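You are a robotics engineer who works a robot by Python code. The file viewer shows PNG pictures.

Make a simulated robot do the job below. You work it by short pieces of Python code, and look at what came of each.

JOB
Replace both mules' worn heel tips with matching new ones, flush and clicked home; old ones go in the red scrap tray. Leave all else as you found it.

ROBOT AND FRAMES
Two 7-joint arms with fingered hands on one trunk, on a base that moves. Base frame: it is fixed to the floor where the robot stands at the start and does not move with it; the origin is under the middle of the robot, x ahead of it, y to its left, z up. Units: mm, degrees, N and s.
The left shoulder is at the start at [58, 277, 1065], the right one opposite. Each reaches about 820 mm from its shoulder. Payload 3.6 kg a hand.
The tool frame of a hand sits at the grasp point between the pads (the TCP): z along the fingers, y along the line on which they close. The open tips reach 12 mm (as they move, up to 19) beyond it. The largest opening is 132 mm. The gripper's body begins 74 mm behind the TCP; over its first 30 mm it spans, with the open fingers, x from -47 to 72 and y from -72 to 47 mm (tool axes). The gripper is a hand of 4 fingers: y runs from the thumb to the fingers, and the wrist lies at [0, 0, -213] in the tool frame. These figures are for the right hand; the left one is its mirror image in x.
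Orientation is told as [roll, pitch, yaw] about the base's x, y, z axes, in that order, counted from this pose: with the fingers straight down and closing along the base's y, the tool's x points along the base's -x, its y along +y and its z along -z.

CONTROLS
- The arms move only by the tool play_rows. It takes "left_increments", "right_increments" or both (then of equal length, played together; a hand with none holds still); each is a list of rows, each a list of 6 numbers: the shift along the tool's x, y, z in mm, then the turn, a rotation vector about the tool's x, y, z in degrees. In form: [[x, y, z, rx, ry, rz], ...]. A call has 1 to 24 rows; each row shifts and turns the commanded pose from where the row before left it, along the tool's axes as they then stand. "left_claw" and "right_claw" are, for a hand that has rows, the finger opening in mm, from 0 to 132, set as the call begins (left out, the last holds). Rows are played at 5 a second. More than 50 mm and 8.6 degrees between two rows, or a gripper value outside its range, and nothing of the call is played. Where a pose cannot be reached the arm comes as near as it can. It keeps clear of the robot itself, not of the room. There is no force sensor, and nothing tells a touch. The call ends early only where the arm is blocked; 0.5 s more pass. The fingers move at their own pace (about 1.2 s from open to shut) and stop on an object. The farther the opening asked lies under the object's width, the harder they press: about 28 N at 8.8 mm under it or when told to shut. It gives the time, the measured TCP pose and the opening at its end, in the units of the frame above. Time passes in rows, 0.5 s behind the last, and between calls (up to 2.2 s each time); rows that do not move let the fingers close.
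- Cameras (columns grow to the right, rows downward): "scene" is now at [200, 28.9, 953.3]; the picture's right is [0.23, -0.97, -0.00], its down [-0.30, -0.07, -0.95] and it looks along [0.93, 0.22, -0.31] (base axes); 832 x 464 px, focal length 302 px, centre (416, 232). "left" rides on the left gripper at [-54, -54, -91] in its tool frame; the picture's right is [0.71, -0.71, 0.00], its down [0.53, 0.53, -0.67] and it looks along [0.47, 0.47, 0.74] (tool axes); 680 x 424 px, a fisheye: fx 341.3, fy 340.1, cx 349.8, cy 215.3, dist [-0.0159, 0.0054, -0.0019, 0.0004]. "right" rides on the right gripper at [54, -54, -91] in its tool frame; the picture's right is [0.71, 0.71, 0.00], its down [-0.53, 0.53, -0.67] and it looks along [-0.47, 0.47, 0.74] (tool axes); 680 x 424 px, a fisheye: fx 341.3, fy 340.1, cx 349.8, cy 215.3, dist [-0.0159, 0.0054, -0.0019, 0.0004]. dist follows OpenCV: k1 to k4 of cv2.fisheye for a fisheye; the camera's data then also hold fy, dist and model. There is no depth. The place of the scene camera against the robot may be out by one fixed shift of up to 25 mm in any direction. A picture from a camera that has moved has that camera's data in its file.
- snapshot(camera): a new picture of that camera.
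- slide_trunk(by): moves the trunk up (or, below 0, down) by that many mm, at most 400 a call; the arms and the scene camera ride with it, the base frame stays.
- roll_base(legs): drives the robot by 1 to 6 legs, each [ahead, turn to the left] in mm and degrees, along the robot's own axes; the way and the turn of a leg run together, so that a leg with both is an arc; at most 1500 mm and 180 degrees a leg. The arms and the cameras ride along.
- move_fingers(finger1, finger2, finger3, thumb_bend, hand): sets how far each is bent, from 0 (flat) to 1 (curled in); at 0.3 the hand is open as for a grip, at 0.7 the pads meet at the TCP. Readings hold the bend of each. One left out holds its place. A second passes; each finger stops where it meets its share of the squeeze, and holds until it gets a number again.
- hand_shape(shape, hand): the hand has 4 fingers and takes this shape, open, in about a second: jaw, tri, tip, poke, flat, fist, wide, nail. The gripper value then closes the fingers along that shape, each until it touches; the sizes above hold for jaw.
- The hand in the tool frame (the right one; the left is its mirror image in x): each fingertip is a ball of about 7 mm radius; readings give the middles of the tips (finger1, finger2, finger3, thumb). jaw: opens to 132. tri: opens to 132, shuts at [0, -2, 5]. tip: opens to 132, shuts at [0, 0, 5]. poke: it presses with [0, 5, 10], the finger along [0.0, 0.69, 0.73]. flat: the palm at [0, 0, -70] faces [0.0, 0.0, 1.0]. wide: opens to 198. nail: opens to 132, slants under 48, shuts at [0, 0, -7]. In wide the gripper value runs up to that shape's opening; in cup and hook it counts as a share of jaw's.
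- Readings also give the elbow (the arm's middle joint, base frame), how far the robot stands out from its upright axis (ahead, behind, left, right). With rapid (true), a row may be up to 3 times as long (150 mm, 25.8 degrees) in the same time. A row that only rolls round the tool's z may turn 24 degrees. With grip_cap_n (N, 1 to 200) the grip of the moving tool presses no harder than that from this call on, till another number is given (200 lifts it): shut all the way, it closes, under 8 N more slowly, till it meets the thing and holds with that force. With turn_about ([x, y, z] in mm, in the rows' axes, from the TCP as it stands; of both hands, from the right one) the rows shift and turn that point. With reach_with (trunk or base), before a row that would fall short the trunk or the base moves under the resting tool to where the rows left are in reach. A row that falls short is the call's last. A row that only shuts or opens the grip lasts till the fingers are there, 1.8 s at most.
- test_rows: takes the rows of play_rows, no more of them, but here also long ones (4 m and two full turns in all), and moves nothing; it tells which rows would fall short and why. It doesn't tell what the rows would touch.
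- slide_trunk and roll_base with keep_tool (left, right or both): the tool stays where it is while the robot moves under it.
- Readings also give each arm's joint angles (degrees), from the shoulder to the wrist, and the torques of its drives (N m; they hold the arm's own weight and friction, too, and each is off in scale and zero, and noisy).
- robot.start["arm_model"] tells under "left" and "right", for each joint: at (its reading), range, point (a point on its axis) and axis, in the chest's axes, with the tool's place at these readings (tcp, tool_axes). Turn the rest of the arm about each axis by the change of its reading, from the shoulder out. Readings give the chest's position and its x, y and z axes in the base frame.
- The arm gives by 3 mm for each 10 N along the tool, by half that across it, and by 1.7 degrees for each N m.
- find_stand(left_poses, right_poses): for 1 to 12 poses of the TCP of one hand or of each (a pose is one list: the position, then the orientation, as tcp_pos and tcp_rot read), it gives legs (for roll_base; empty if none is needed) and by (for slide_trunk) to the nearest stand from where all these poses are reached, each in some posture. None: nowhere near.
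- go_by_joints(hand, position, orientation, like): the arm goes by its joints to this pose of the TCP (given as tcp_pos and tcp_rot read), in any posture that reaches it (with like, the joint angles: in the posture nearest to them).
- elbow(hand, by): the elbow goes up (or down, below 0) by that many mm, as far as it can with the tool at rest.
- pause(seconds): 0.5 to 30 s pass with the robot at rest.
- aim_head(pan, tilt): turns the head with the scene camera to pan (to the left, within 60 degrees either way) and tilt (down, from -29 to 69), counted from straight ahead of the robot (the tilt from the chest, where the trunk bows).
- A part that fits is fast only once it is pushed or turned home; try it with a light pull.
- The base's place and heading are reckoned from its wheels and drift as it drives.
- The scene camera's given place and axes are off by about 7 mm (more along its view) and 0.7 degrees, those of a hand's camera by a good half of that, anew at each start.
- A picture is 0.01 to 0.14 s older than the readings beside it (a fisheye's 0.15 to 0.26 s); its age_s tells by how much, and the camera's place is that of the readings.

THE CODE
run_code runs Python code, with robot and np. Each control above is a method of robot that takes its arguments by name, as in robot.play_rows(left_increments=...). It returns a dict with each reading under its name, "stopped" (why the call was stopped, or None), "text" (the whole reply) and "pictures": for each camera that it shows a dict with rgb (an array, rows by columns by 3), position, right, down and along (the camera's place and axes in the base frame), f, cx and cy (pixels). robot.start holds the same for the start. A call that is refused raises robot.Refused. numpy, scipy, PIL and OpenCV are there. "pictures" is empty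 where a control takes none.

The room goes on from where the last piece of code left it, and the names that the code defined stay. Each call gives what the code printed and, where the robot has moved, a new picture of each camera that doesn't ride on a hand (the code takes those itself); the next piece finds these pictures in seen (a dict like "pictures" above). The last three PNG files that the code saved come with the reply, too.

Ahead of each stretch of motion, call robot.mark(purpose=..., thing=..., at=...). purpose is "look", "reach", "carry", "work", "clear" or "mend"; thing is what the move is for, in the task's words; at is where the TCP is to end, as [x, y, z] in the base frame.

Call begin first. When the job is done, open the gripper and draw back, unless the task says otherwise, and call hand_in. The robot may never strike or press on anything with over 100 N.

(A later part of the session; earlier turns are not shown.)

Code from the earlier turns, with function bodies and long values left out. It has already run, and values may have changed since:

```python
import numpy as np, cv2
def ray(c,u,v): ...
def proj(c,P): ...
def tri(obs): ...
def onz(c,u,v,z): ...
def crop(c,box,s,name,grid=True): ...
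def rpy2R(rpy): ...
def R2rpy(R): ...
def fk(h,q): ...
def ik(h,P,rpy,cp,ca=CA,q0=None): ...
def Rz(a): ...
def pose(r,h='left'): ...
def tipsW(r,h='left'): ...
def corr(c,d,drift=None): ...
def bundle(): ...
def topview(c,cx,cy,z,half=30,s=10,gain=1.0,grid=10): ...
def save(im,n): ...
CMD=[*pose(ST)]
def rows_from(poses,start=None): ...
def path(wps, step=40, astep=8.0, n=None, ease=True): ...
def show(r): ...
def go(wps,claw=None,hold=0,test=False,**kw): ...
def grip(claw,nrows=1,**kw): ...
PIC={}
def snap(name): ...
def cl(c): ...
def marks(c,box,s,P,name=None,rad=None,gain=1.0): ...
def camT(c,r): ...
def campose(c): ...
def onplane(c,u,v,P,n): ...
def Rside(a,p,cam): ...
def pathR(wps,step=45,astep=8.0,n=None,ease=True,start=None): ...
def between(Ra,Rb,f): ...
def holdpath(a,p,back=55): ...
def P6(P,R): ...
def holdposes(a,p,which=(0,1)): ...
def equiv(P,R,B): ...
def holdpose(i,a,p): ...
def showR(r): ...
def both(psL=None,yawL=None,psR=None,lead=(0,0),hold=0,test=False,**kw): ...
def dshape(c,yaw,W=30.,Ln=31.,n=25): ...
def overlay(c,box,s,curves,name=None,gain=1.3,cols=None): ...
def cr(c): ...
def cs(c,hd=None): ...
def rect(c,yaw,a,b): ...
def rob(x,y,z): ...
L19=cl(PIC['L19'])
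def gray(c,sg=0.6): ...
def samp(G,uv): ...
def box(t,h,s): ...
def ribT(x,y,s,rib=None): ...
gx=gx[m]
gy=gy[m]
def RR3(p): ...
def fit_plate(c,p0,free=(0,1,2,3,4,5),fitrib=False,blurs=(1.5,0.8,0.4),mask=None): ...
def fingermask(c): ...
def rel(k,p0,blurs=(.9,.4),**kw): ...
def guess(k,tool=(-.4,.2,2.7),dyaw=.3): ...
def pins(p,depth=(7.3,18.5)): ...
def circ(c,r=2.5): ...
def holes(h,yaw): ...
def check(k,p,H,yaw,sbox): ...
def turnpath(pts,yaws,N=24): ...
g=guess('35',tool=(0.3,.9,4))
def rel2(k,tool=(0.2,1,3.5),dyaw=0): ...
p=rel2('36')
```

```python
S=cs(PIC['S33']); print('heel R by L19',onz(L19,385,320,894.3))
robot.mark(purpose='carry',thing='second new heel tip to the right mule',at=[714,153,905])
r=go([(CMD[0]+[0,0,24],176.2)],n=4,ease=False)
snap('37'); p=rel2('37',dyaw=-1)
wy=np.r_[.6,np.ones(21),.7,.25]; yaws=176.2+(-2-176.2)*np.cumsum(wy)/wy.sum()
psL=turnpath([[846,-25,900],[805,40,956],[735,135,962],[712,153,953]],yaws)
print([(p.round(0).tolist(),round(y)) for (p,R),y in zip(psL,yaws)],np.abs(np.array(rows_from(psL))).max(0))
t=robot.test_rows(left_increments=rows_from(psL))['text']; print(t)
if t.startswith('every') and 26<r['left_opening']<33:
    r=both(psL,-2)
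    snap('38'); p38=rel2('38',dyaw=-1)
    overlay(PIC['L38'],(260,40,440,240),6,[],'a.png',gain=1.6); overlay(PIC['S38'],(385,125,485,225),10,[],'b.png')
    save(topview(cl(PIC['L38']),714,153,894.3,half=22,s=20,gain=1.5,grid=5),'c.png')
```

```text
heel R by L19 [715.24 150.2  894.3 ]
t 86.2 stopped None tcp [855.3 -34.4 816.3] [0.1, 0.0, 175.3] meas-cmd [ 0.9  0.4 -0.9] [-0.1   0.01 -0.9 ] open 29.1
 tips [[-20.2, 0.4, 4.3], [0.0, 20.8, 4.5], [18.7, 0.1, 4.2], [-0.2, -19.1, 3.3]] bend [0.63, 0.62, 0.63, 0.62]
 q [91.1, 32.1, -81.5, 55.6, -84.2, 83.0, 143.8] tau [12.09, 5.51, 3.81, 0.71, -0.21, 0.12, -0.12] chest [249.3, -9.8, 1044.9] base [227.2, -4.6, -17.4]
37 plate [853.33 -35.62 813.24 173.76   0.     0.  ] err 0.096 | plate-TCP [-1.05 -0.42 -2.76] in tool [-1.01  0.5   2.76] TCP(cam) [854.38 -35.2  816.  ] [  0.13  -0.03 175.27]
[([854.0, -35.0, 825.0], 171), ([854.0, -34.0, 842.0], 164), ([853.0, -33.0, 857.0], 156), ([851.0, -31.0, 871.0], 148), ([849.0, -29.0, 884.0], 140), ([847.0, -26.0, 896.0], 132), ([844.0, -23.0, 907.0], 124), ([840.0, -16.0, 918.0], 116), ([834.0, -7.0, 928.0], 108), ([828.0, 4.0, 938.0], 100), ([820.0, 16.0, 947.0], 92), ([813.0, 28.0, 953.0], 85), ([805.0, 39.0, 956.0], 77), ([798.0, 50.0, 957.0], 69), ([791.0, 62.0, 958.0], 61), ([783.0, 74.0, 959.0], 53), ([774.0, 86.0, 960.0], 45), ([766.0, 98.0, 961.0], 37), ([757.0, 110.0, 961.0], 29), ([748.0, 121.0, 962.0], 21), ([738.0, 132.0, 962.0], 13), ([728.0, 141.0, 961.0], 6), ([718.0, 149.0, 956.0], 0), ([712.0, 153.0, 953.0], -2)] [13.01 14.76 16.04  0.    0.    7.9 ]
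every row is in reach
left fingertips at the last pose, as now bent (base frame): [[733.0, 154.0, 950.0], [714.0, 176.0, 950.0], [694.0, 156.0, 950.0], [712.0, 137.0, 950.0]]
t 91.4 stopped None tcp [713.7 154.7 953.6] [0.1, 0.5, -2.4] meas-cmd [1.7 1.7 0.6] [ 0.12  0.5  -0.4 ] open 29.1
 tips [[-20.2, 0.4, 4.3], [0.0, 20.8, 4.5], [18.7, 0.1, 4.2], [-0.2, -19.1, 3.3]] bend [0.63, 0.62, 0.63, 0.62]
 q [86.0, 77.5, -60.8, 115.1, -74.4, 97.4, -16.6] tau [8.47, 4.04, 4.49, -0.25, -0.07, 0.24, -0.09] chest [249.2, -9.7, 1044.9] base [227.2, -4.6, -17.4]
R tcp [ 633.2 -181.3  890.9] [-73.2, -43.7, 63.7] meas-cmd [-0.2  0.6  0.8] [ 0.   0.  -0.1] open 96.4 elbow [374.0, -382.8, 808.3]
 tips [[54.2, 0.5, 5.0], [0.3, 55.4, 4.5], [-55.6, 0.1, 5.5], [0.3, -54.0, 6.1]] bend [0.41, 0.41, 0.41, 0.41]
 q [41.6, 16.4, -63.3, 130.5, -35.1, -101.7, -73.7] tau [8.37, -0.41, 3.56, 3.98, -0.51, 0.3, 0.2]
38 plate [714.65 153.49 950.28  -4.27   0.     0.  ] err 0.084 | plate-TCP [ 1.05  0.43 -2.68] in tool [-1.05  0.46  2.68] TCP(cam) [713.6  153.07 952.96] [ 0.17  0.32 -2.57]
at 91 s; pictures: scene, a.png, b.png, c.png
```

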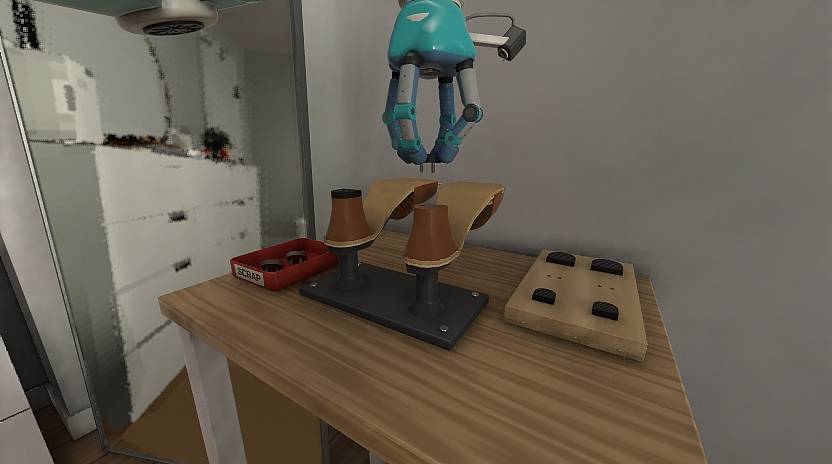

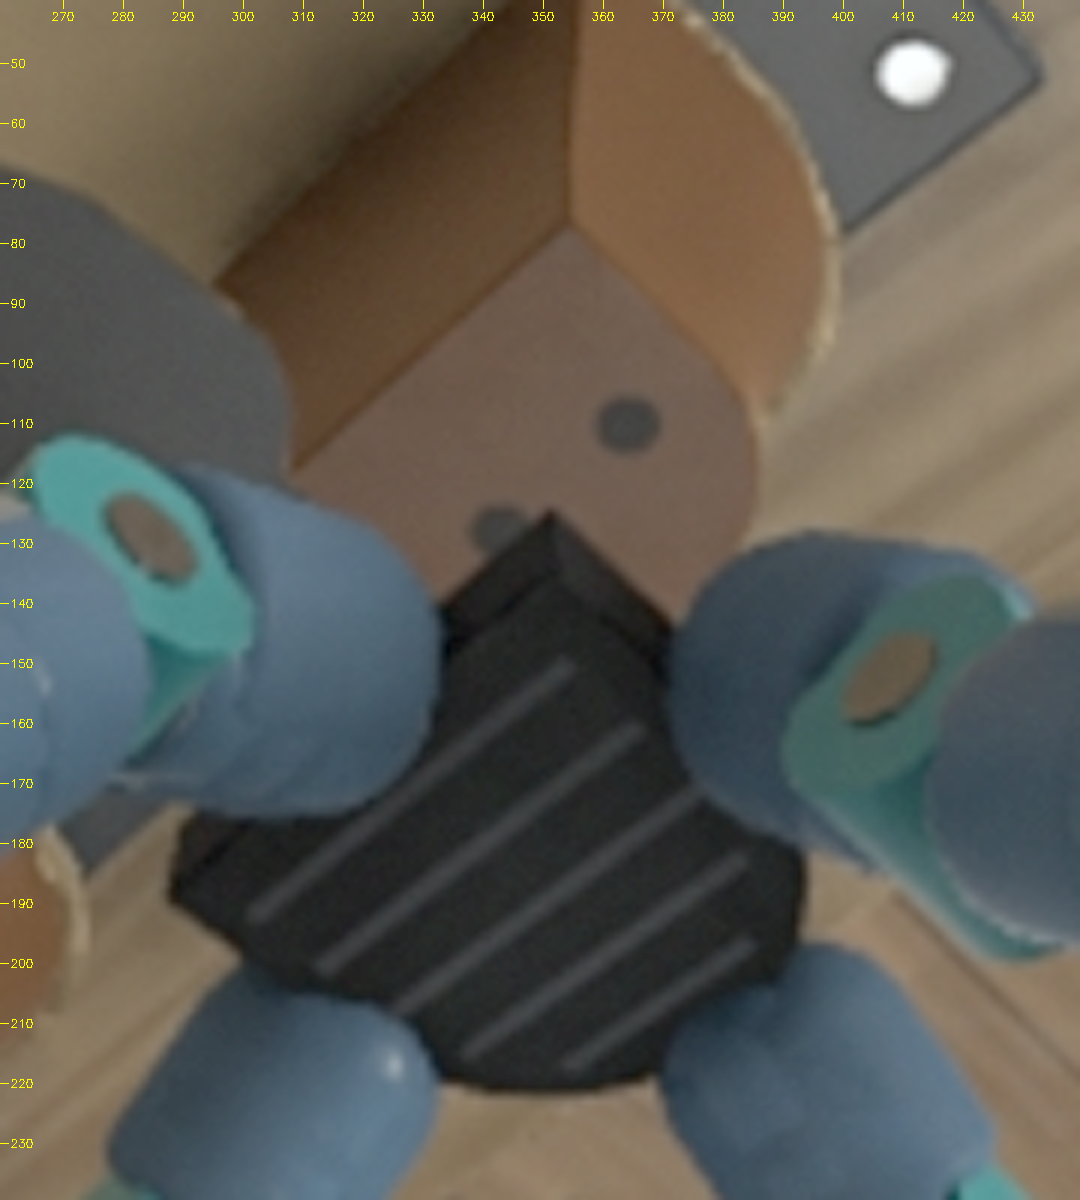

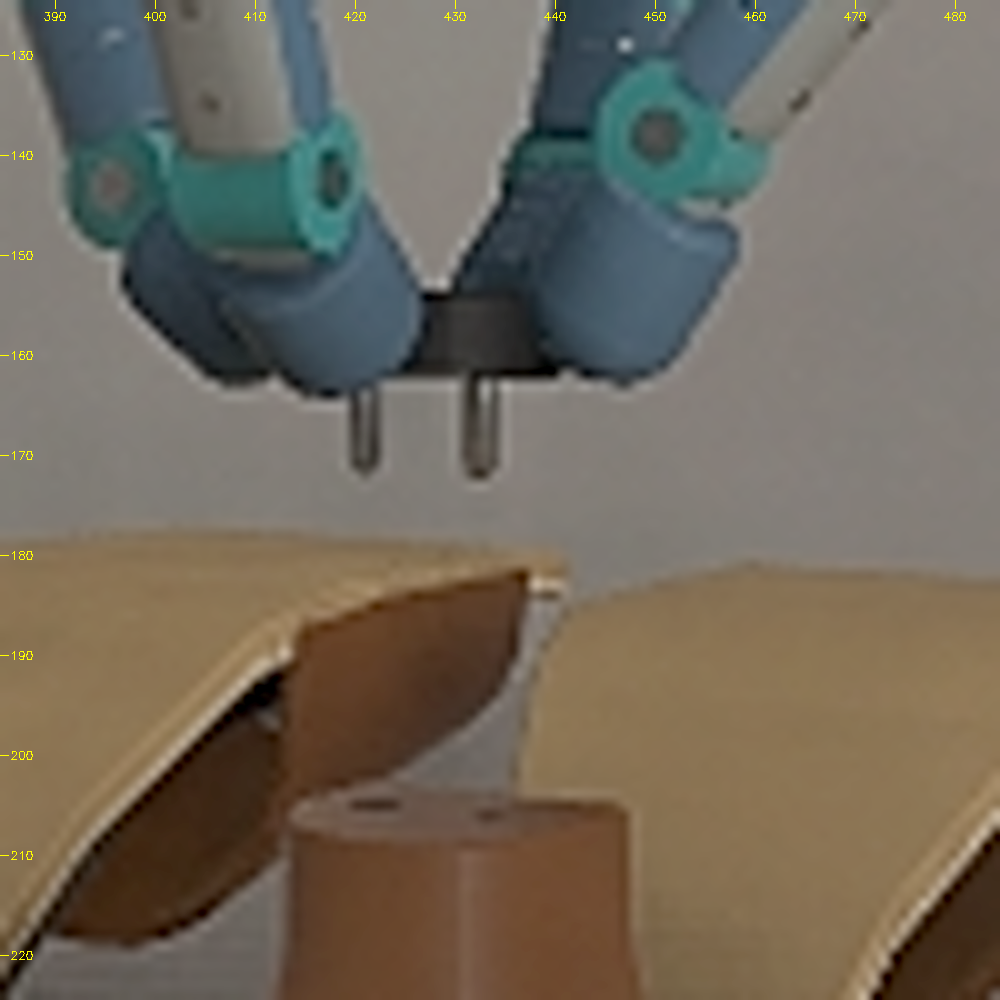

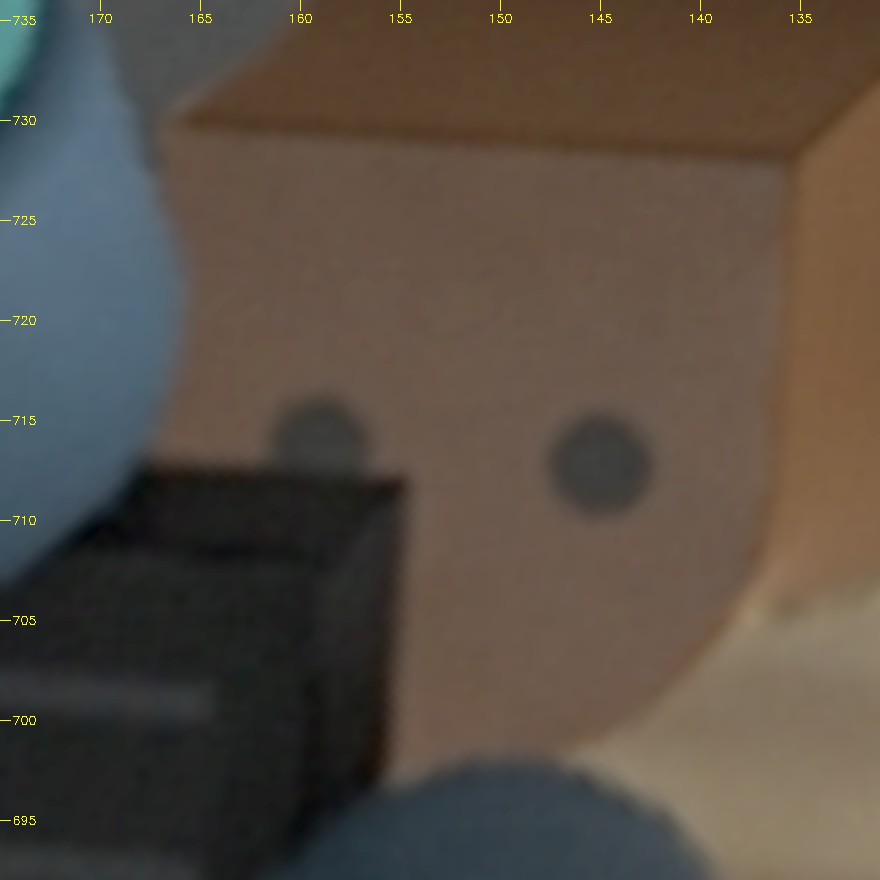

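```python
H=np.array([713.15,152.0,894.3]); c0=CMD[0].copy()
r=go([(c0+[-1.0,-1.7,-12],-1.3),(c0+[-1.0,-1.7,-31.5],-1.2)],step=8)
snap('39'); p39=rel2('39',tool=(-1,.5,2.7),dyaw=-1.6)
check('39',p39,H,-3.6,(403,172,458,216))
```

```text
t 92.9 stopped None tcp [713.5 153.1 922.5] [0.1, -0.1, -1.9] meas-cmd [2.5 1.8 1. ] [ 0.1 -0.1 -0.7] open 29.1
 tips [[-20.2, 0.4, 4.3], [0.0, 20.8, 4.5], [18.7, 0.1, 4.2], [-0.2, -19.1, 3.3]] bend [0.63, 0.62, 0.63, 0.62]
 q [83.4, 77.5, -63.4, 117.5, -78.0, 93.0, -15.3] tau [7.59, 4.72, 4.77, 0.38, -0.19, 0.06, -0.19] chest [248.5, -10.0, 1046.1] base [227.2, -4.6, -17.4]
39 plate [715.07 153.28 918.52  -3.77   0.     0.  ] err 0.084 | plate-TCP [ 0.88  0.66 -3.06] in tool [-0.85  0.69  3.06] TCP(cam) [714.19 152.62 921.58] [ 0.   -0.13 -1.96]
at 93 s; pictures: scene, a.png, b.png, c.png
```

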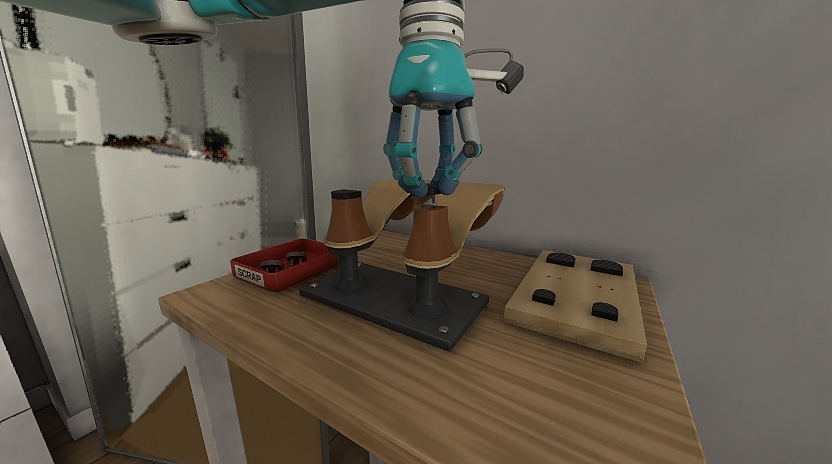

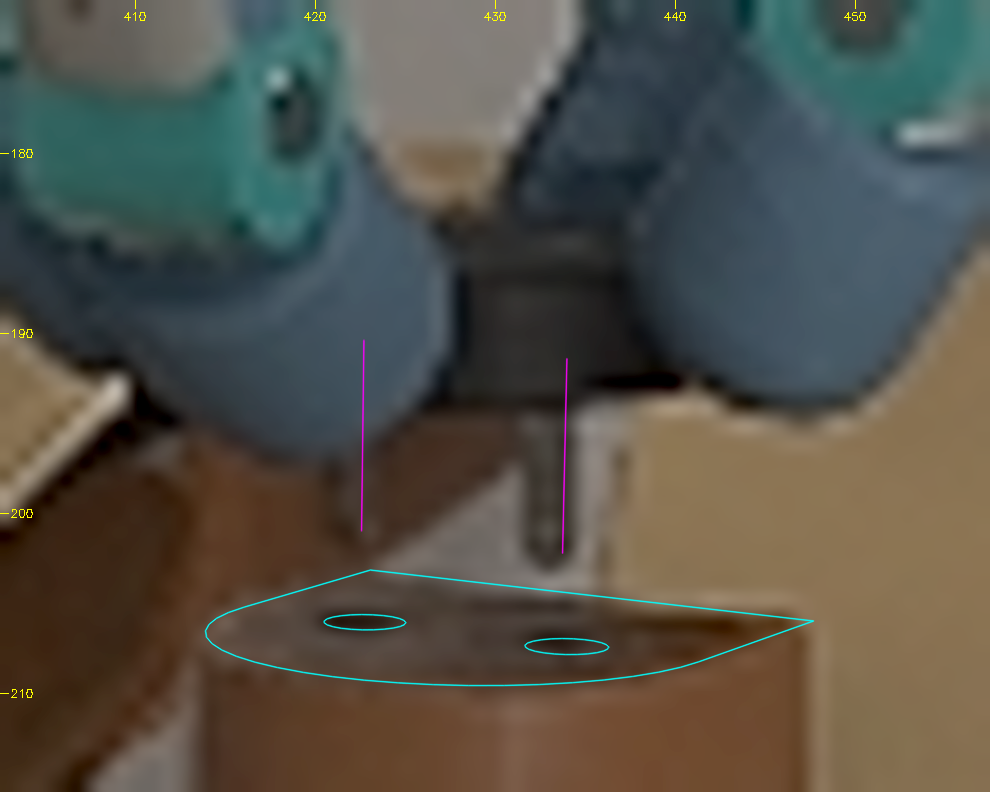

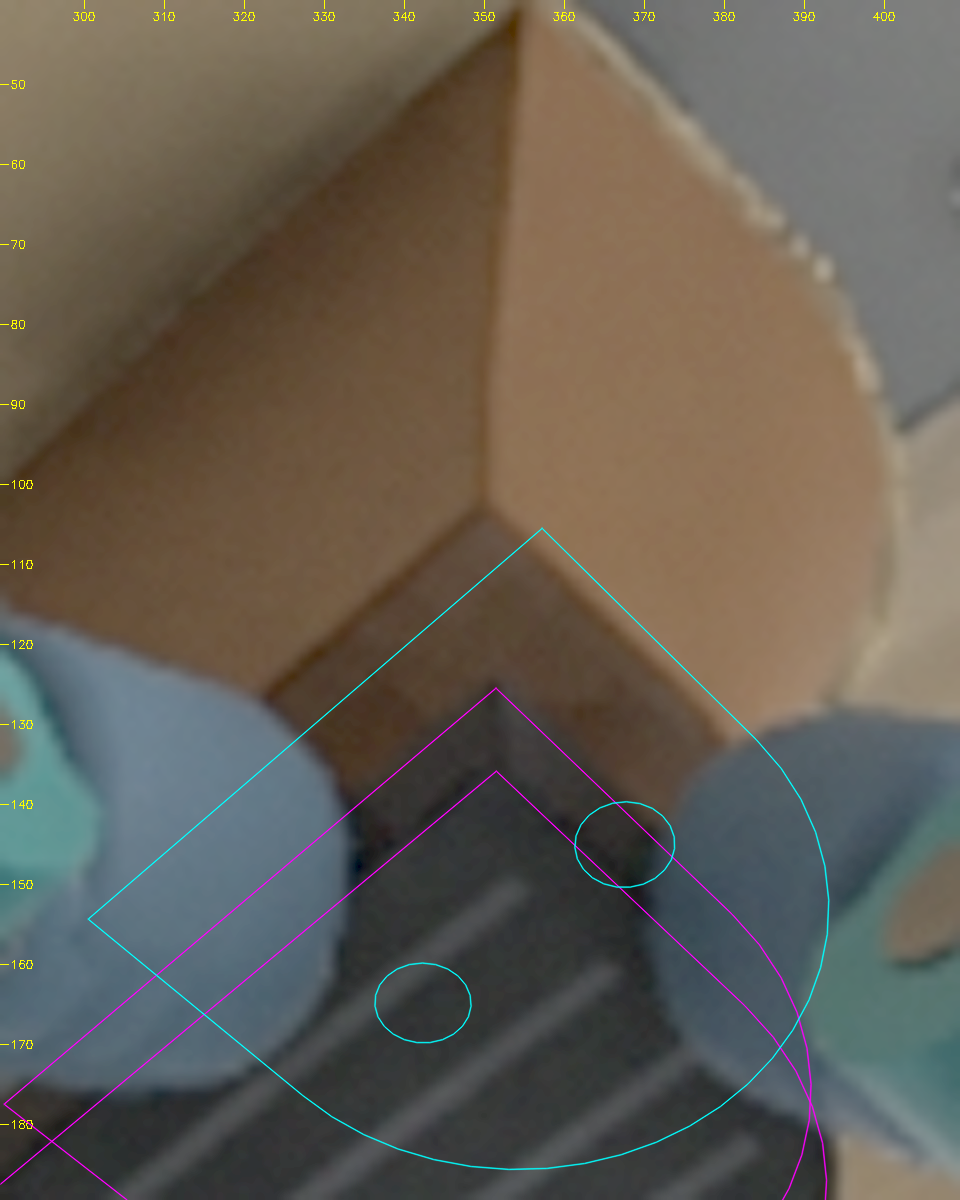

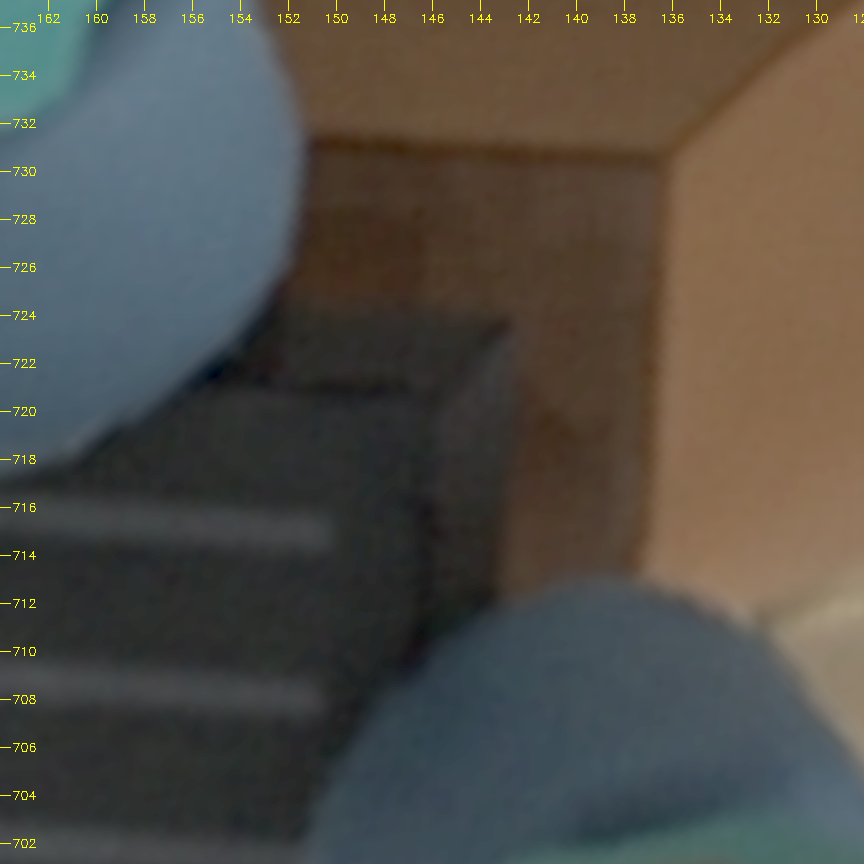

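```python
robot.mark(purpose='work',thing='put the new heel tip\'s pins into the right mule\'s heel',at=[714.3,152.3,912])
c0=CMD[0].copy()
r=go([(c0+[0.5,-0.6,-3],-1.0),(c0+[0.5,-0.6,-10],-1.0)],n=4,ease=False)
snap('40'); p40=rel2('40',tool=(-1,.5,2.7),dyaw=-1.6)
check('40',p40,H+[1.5,.5,0],-3.6,(403,172,458,216))
```

```text
t 94.2 stopped None tcp [712.9 152.1 913.6] [0.0, -0.2, -1.9] meas-cmd [1.4 1.4 2.1] [-0.01 -0.2  -0.9 ] open 29.2
 tips [[-19.1, 0.0, 4.2], [0.0, 20.8, 4.5], [18.7, 0.1, 4.2], [-0.2, -19.1, 3.3]] bend [0.63, 0.62, 0.63, 0.62]
 q [82.4, 77.2, -63.7, 117.6, -79.1, 92.1, -15.2] tau [6.44, 4.09, 3.47, 0.08, -0.34, 0.17, -0.16] chest [248.1, -10.1, 1046.1] base [227.2, -4.6, -17.4]
40 plate [713.07 152.54 911.14  -3.87   0.     0.  ] err 0.082 | plate-TCP [ 0.89  0.6  -2.68] in tool [-0.86  0.63  2.69] TCP(cam) [712.18 151.94 913.82] [-0.06 -0.23 -1.98]
at 94 s; pictures: scene, a.png, b.png, c.png
```

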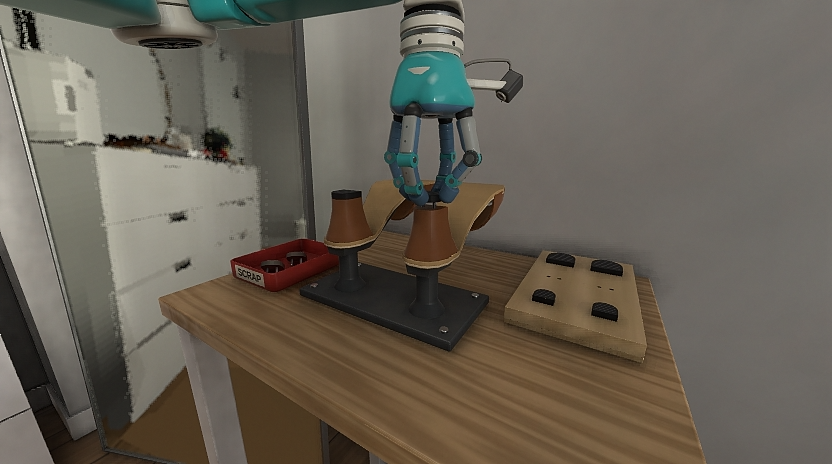

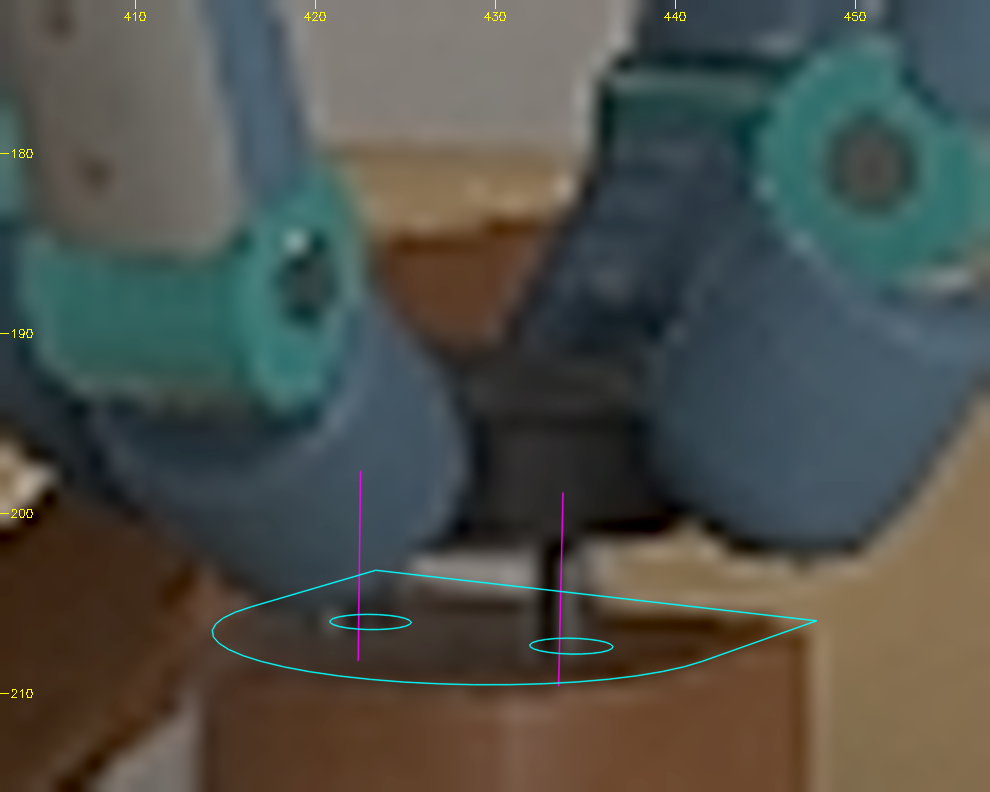

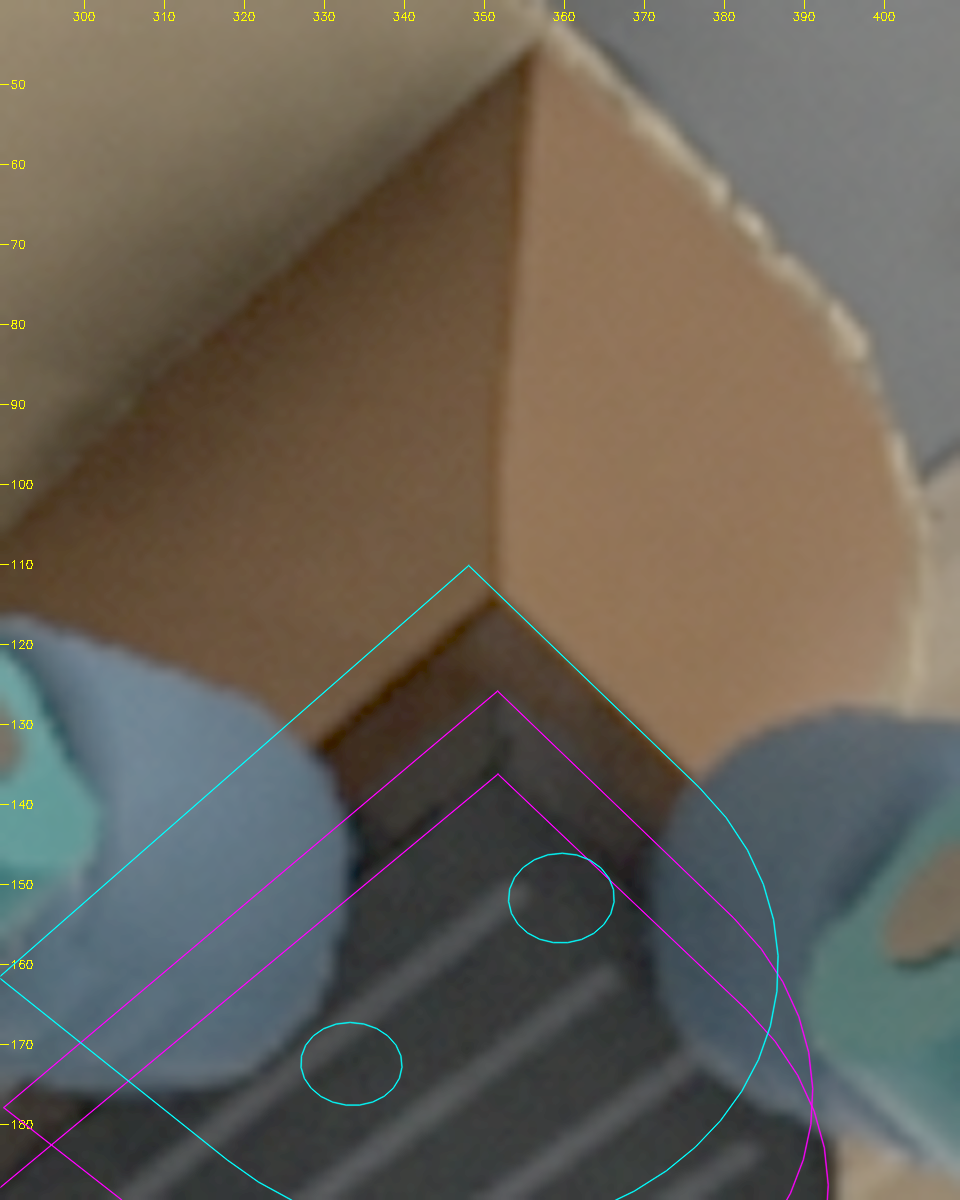

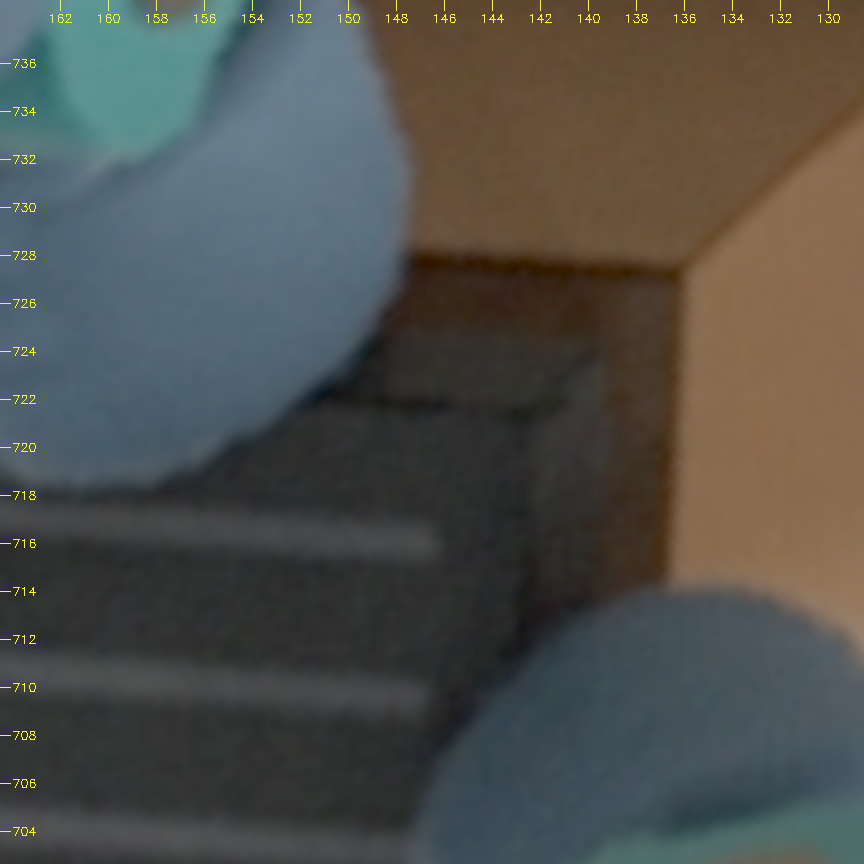

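```python
robot.mark(purpose='work',thing='press the new heel tip home on the right mule',at=[713,152,904.5])
r=go([(CMD[0]+[0,0,-21],-1.0)],n=9,ease=False,hold=2)
snap('41')
overlay(PIC['L41'],(280,70,420,230),7,[],'a.png',gain=2); overlay(PIC['S41'],(395,172,470,280),9,[],'b.png')
```

```text
t 96.5 stopped None tcp [712.5 151.8 903.8] [-0.1, -0.8, -1.6] meas-cmd [ 1.   1.1 13.3] [-0.12 -0.8  -0.6 ] open 29.8
 tips [[-19.9, 0.0, 4.1], [0.0, 20.8, 4.5], [19.6, 0.1, 3.0], [-0.5, -17.2, 3.9]] bend [0.63, 0.62, 0.64, 0.62]
 q [81.1, 77.0, -64.0, 118.2, -80.8, 90.8, -14.5] tau [0.84, 1.65, -1.87, 1.3, -0.08, -0.42, -0.12] chest [245.4, -10.7, 1045.6] base [227.2, -4.6, -17.4]
at 97 s; pictures: scene, a.png, b.png
```

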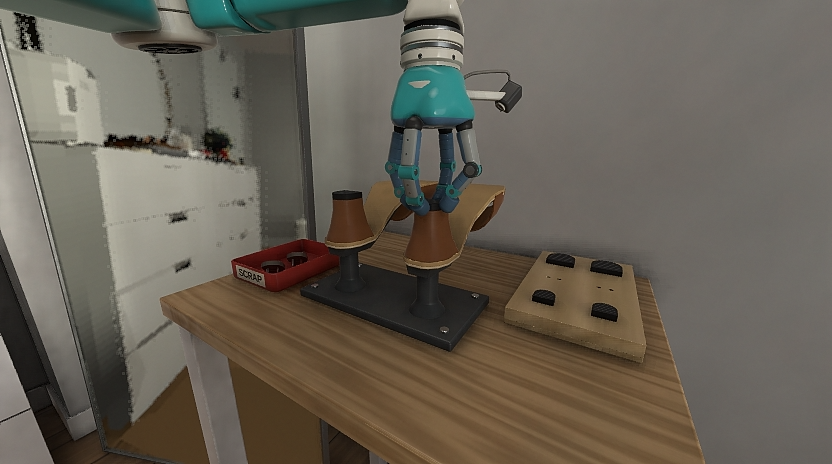

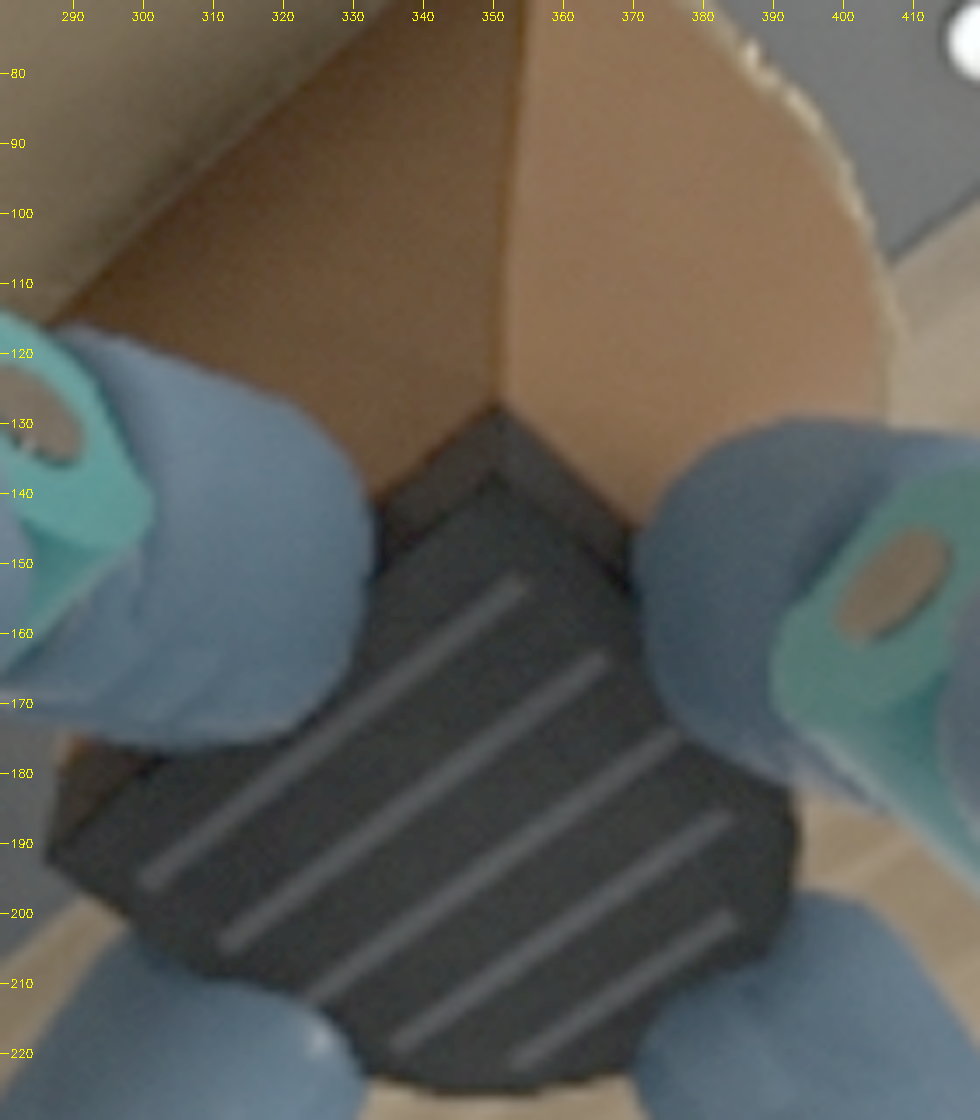

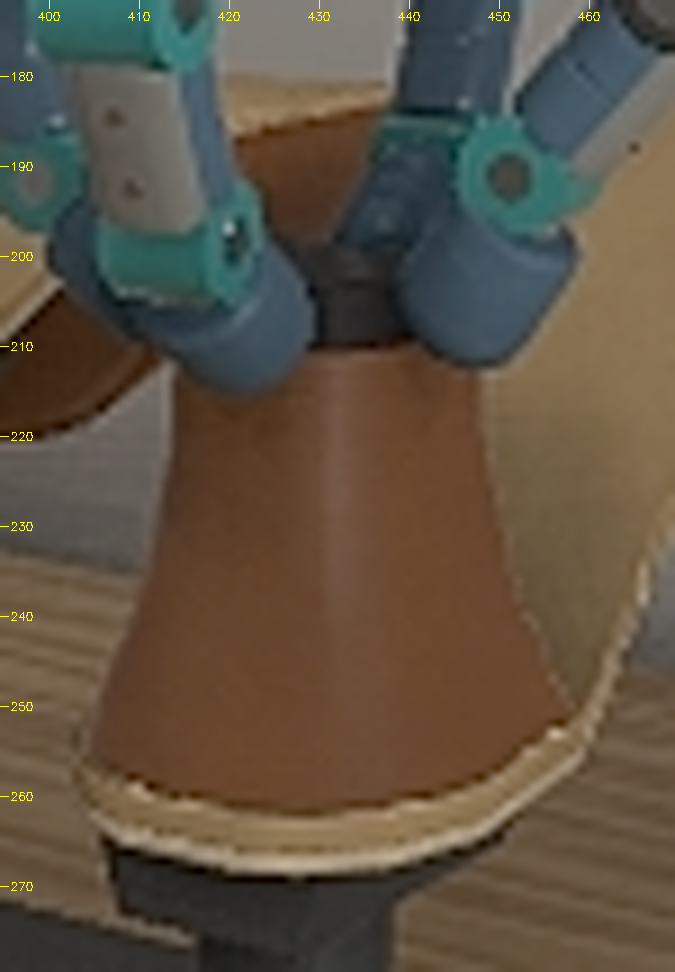

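```python
robot.mark(purpose='work',thing='light pull on the new heel tip of the right mule',at=[713,152,908])
r=go([(CMD[0]+[0,0,17],-1.0)],n=6,ease=False)
snap('42')
save(np.hstack([overlay(PIC['L'+k],(325,110,385,170),9,[],gain=2) for k in ('41','42')]),'a.png')
save(np.hstack([overlay(PIC['S'+k],(395,182,470,280),8,[]) for k in ('41','42')]),'b.png')
```

```text
t 98.2 stopped None tcp [712.4 153.6 908.1] [0.2, 0.1, -1.6] meas-cmd [0.9 2.9 0.6] [ 0.2  0.1 -0.6] open 29.0
 tips [[-19.9, 0.0, 4.1], [0.0, 20.8, 4.5], [18.4, -0.2, 4.5], [0.0, -18.4, 4.1]] bend [0.63, 0.62, 0.64, 0.62]
 q [81.6, 77.0, -63.7, 117.9, -79.7, 91.7, -14.7] tau [8.07, 5.01, 4.85, -0.38, -0.22, 0.18, -0.09] chest [247.9, -9.2, 1045.5] base [227.2, -4.6, -17.4]
at 98 s; pictures: scene, a.png, b.png
```

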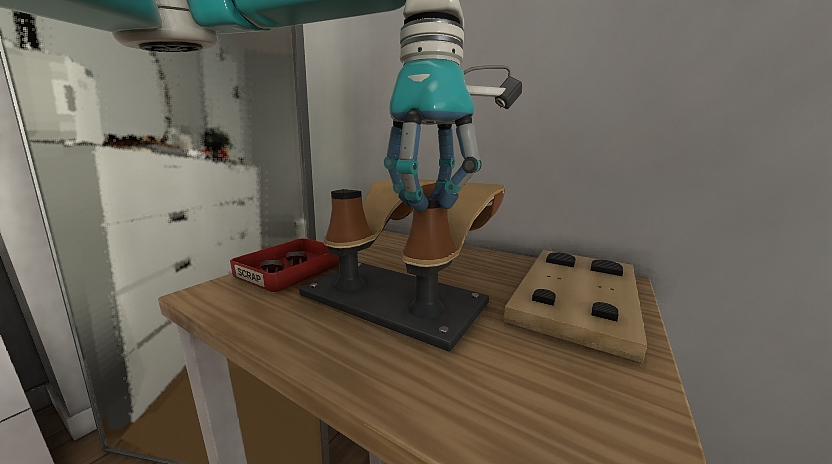

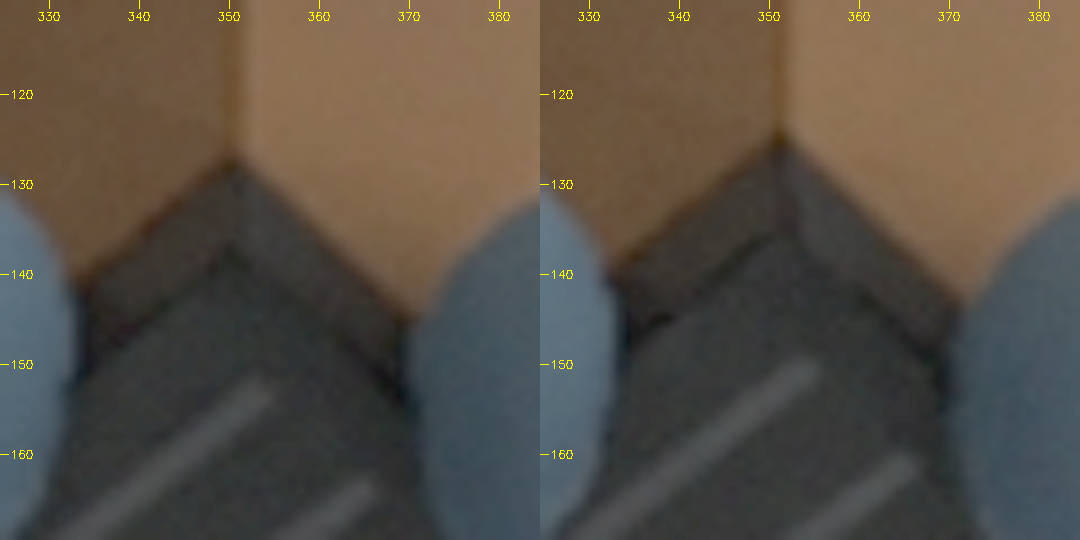

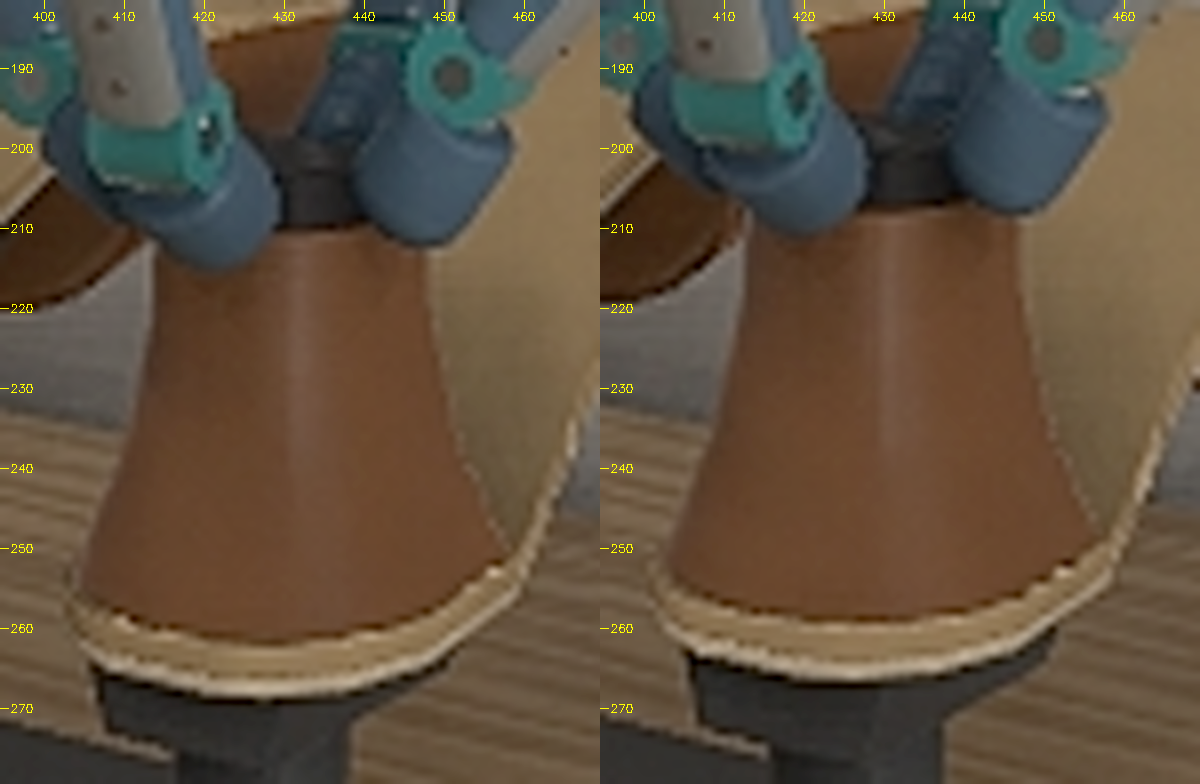

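```python
robot.mark(purpose='clear',thing='right mule with its new heel tip',at=[690,120,1030])
r=go([(CMD[0]+[0,-0.5,-4],-1.0)],n=2,ease=False)
psL,yL=path([(CMD[0]+[0,0,30],-1.0),([690,120,1030],-10)],step=26)
r=both(psL,yL,lead=(3,0),left_claw=70,hold=1)
snap('43')
overlay(PIC['L43'],(190,40,390,270),5,[],'a.png',gain=1.5); overlay(PIC['S43'],(220,170,520,360),5,[],'b.png'); overlay(PIC['S43'],(315,175,460,225),11,[],'c.png')
```

```text
t 98.8 stopped None tcp [712.7 153.8 905.7] [0.2, 0.0, -1.6] meas-cmd [1.2 3.6 2.2] [ 0.2 -0.  -0.6] open 29.3
 tips [[-19.9, 0.0, 4.1], [0.0, 20.8, 4.5], [18.4, -0.2, 4.5], [0.0, -18.4, 4.1]] bend [0.63, 0.62, 0.64, 0.62]
 q [81.3, 77.0, -63.8, 118.0, -80.1, 91.5, -14.6] tau [7.37, 3.86, 4.09, 0.05, -0.28, -0.04, -0.11] chest [247.4, -9.1, 1045.7] base [227.2, -4.6, -17.4]
t 102.0 stopped None tcp [ 690.1  121.3 1030.2] [0.0, 0.0, -10.6] meas-cmd [0.1 1.3 0.2] [ 0.   0.  -0.6] open 69.6
 tips [[-41.4, -0.2, 5.2], [-0.2, 42.1, 5.1], [40.9, 0.2, 4.2], [-0.2, -41.8, 5.1]] bend [0.49, 0.49, 0.49, 0.49]
 q [96.0, 72.3, -57.4, 111.9, -66.9, 105.3, -17.6] tau [7.94, 3.38, 4.31, -0.2, -0.13, 0.09, -0.11] chest [248.5, -9.7, 1047.6] base [227.2, -4.6, -17.4]
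R tcp [ 633.9 -181.2  890.6] [-73.2, -43.7, 63.7] meas-cmd [0.5 0.7 0.5] [ 0.   0.  -0.1] open 96.4 elbow [373.3, -383.9, 808.8]
 tips [[54.2, 0.5, 5.0], [0.3, 55.4, 4.5], [-55.6, 0.1, 5.5], [0.3, -54.0, 6.1]] bend [0.41, 0.41, 0.41, 0.41]
 q [41.3, 16.5, -63.5, 130.2, -35.3, -101.3, -73.3] tau [8.77, -0.28, 3.75, 4.13, -0.46, 0.32, 0.17]
at 102 s; pictures: scene, a.png, b.png, c.png
```

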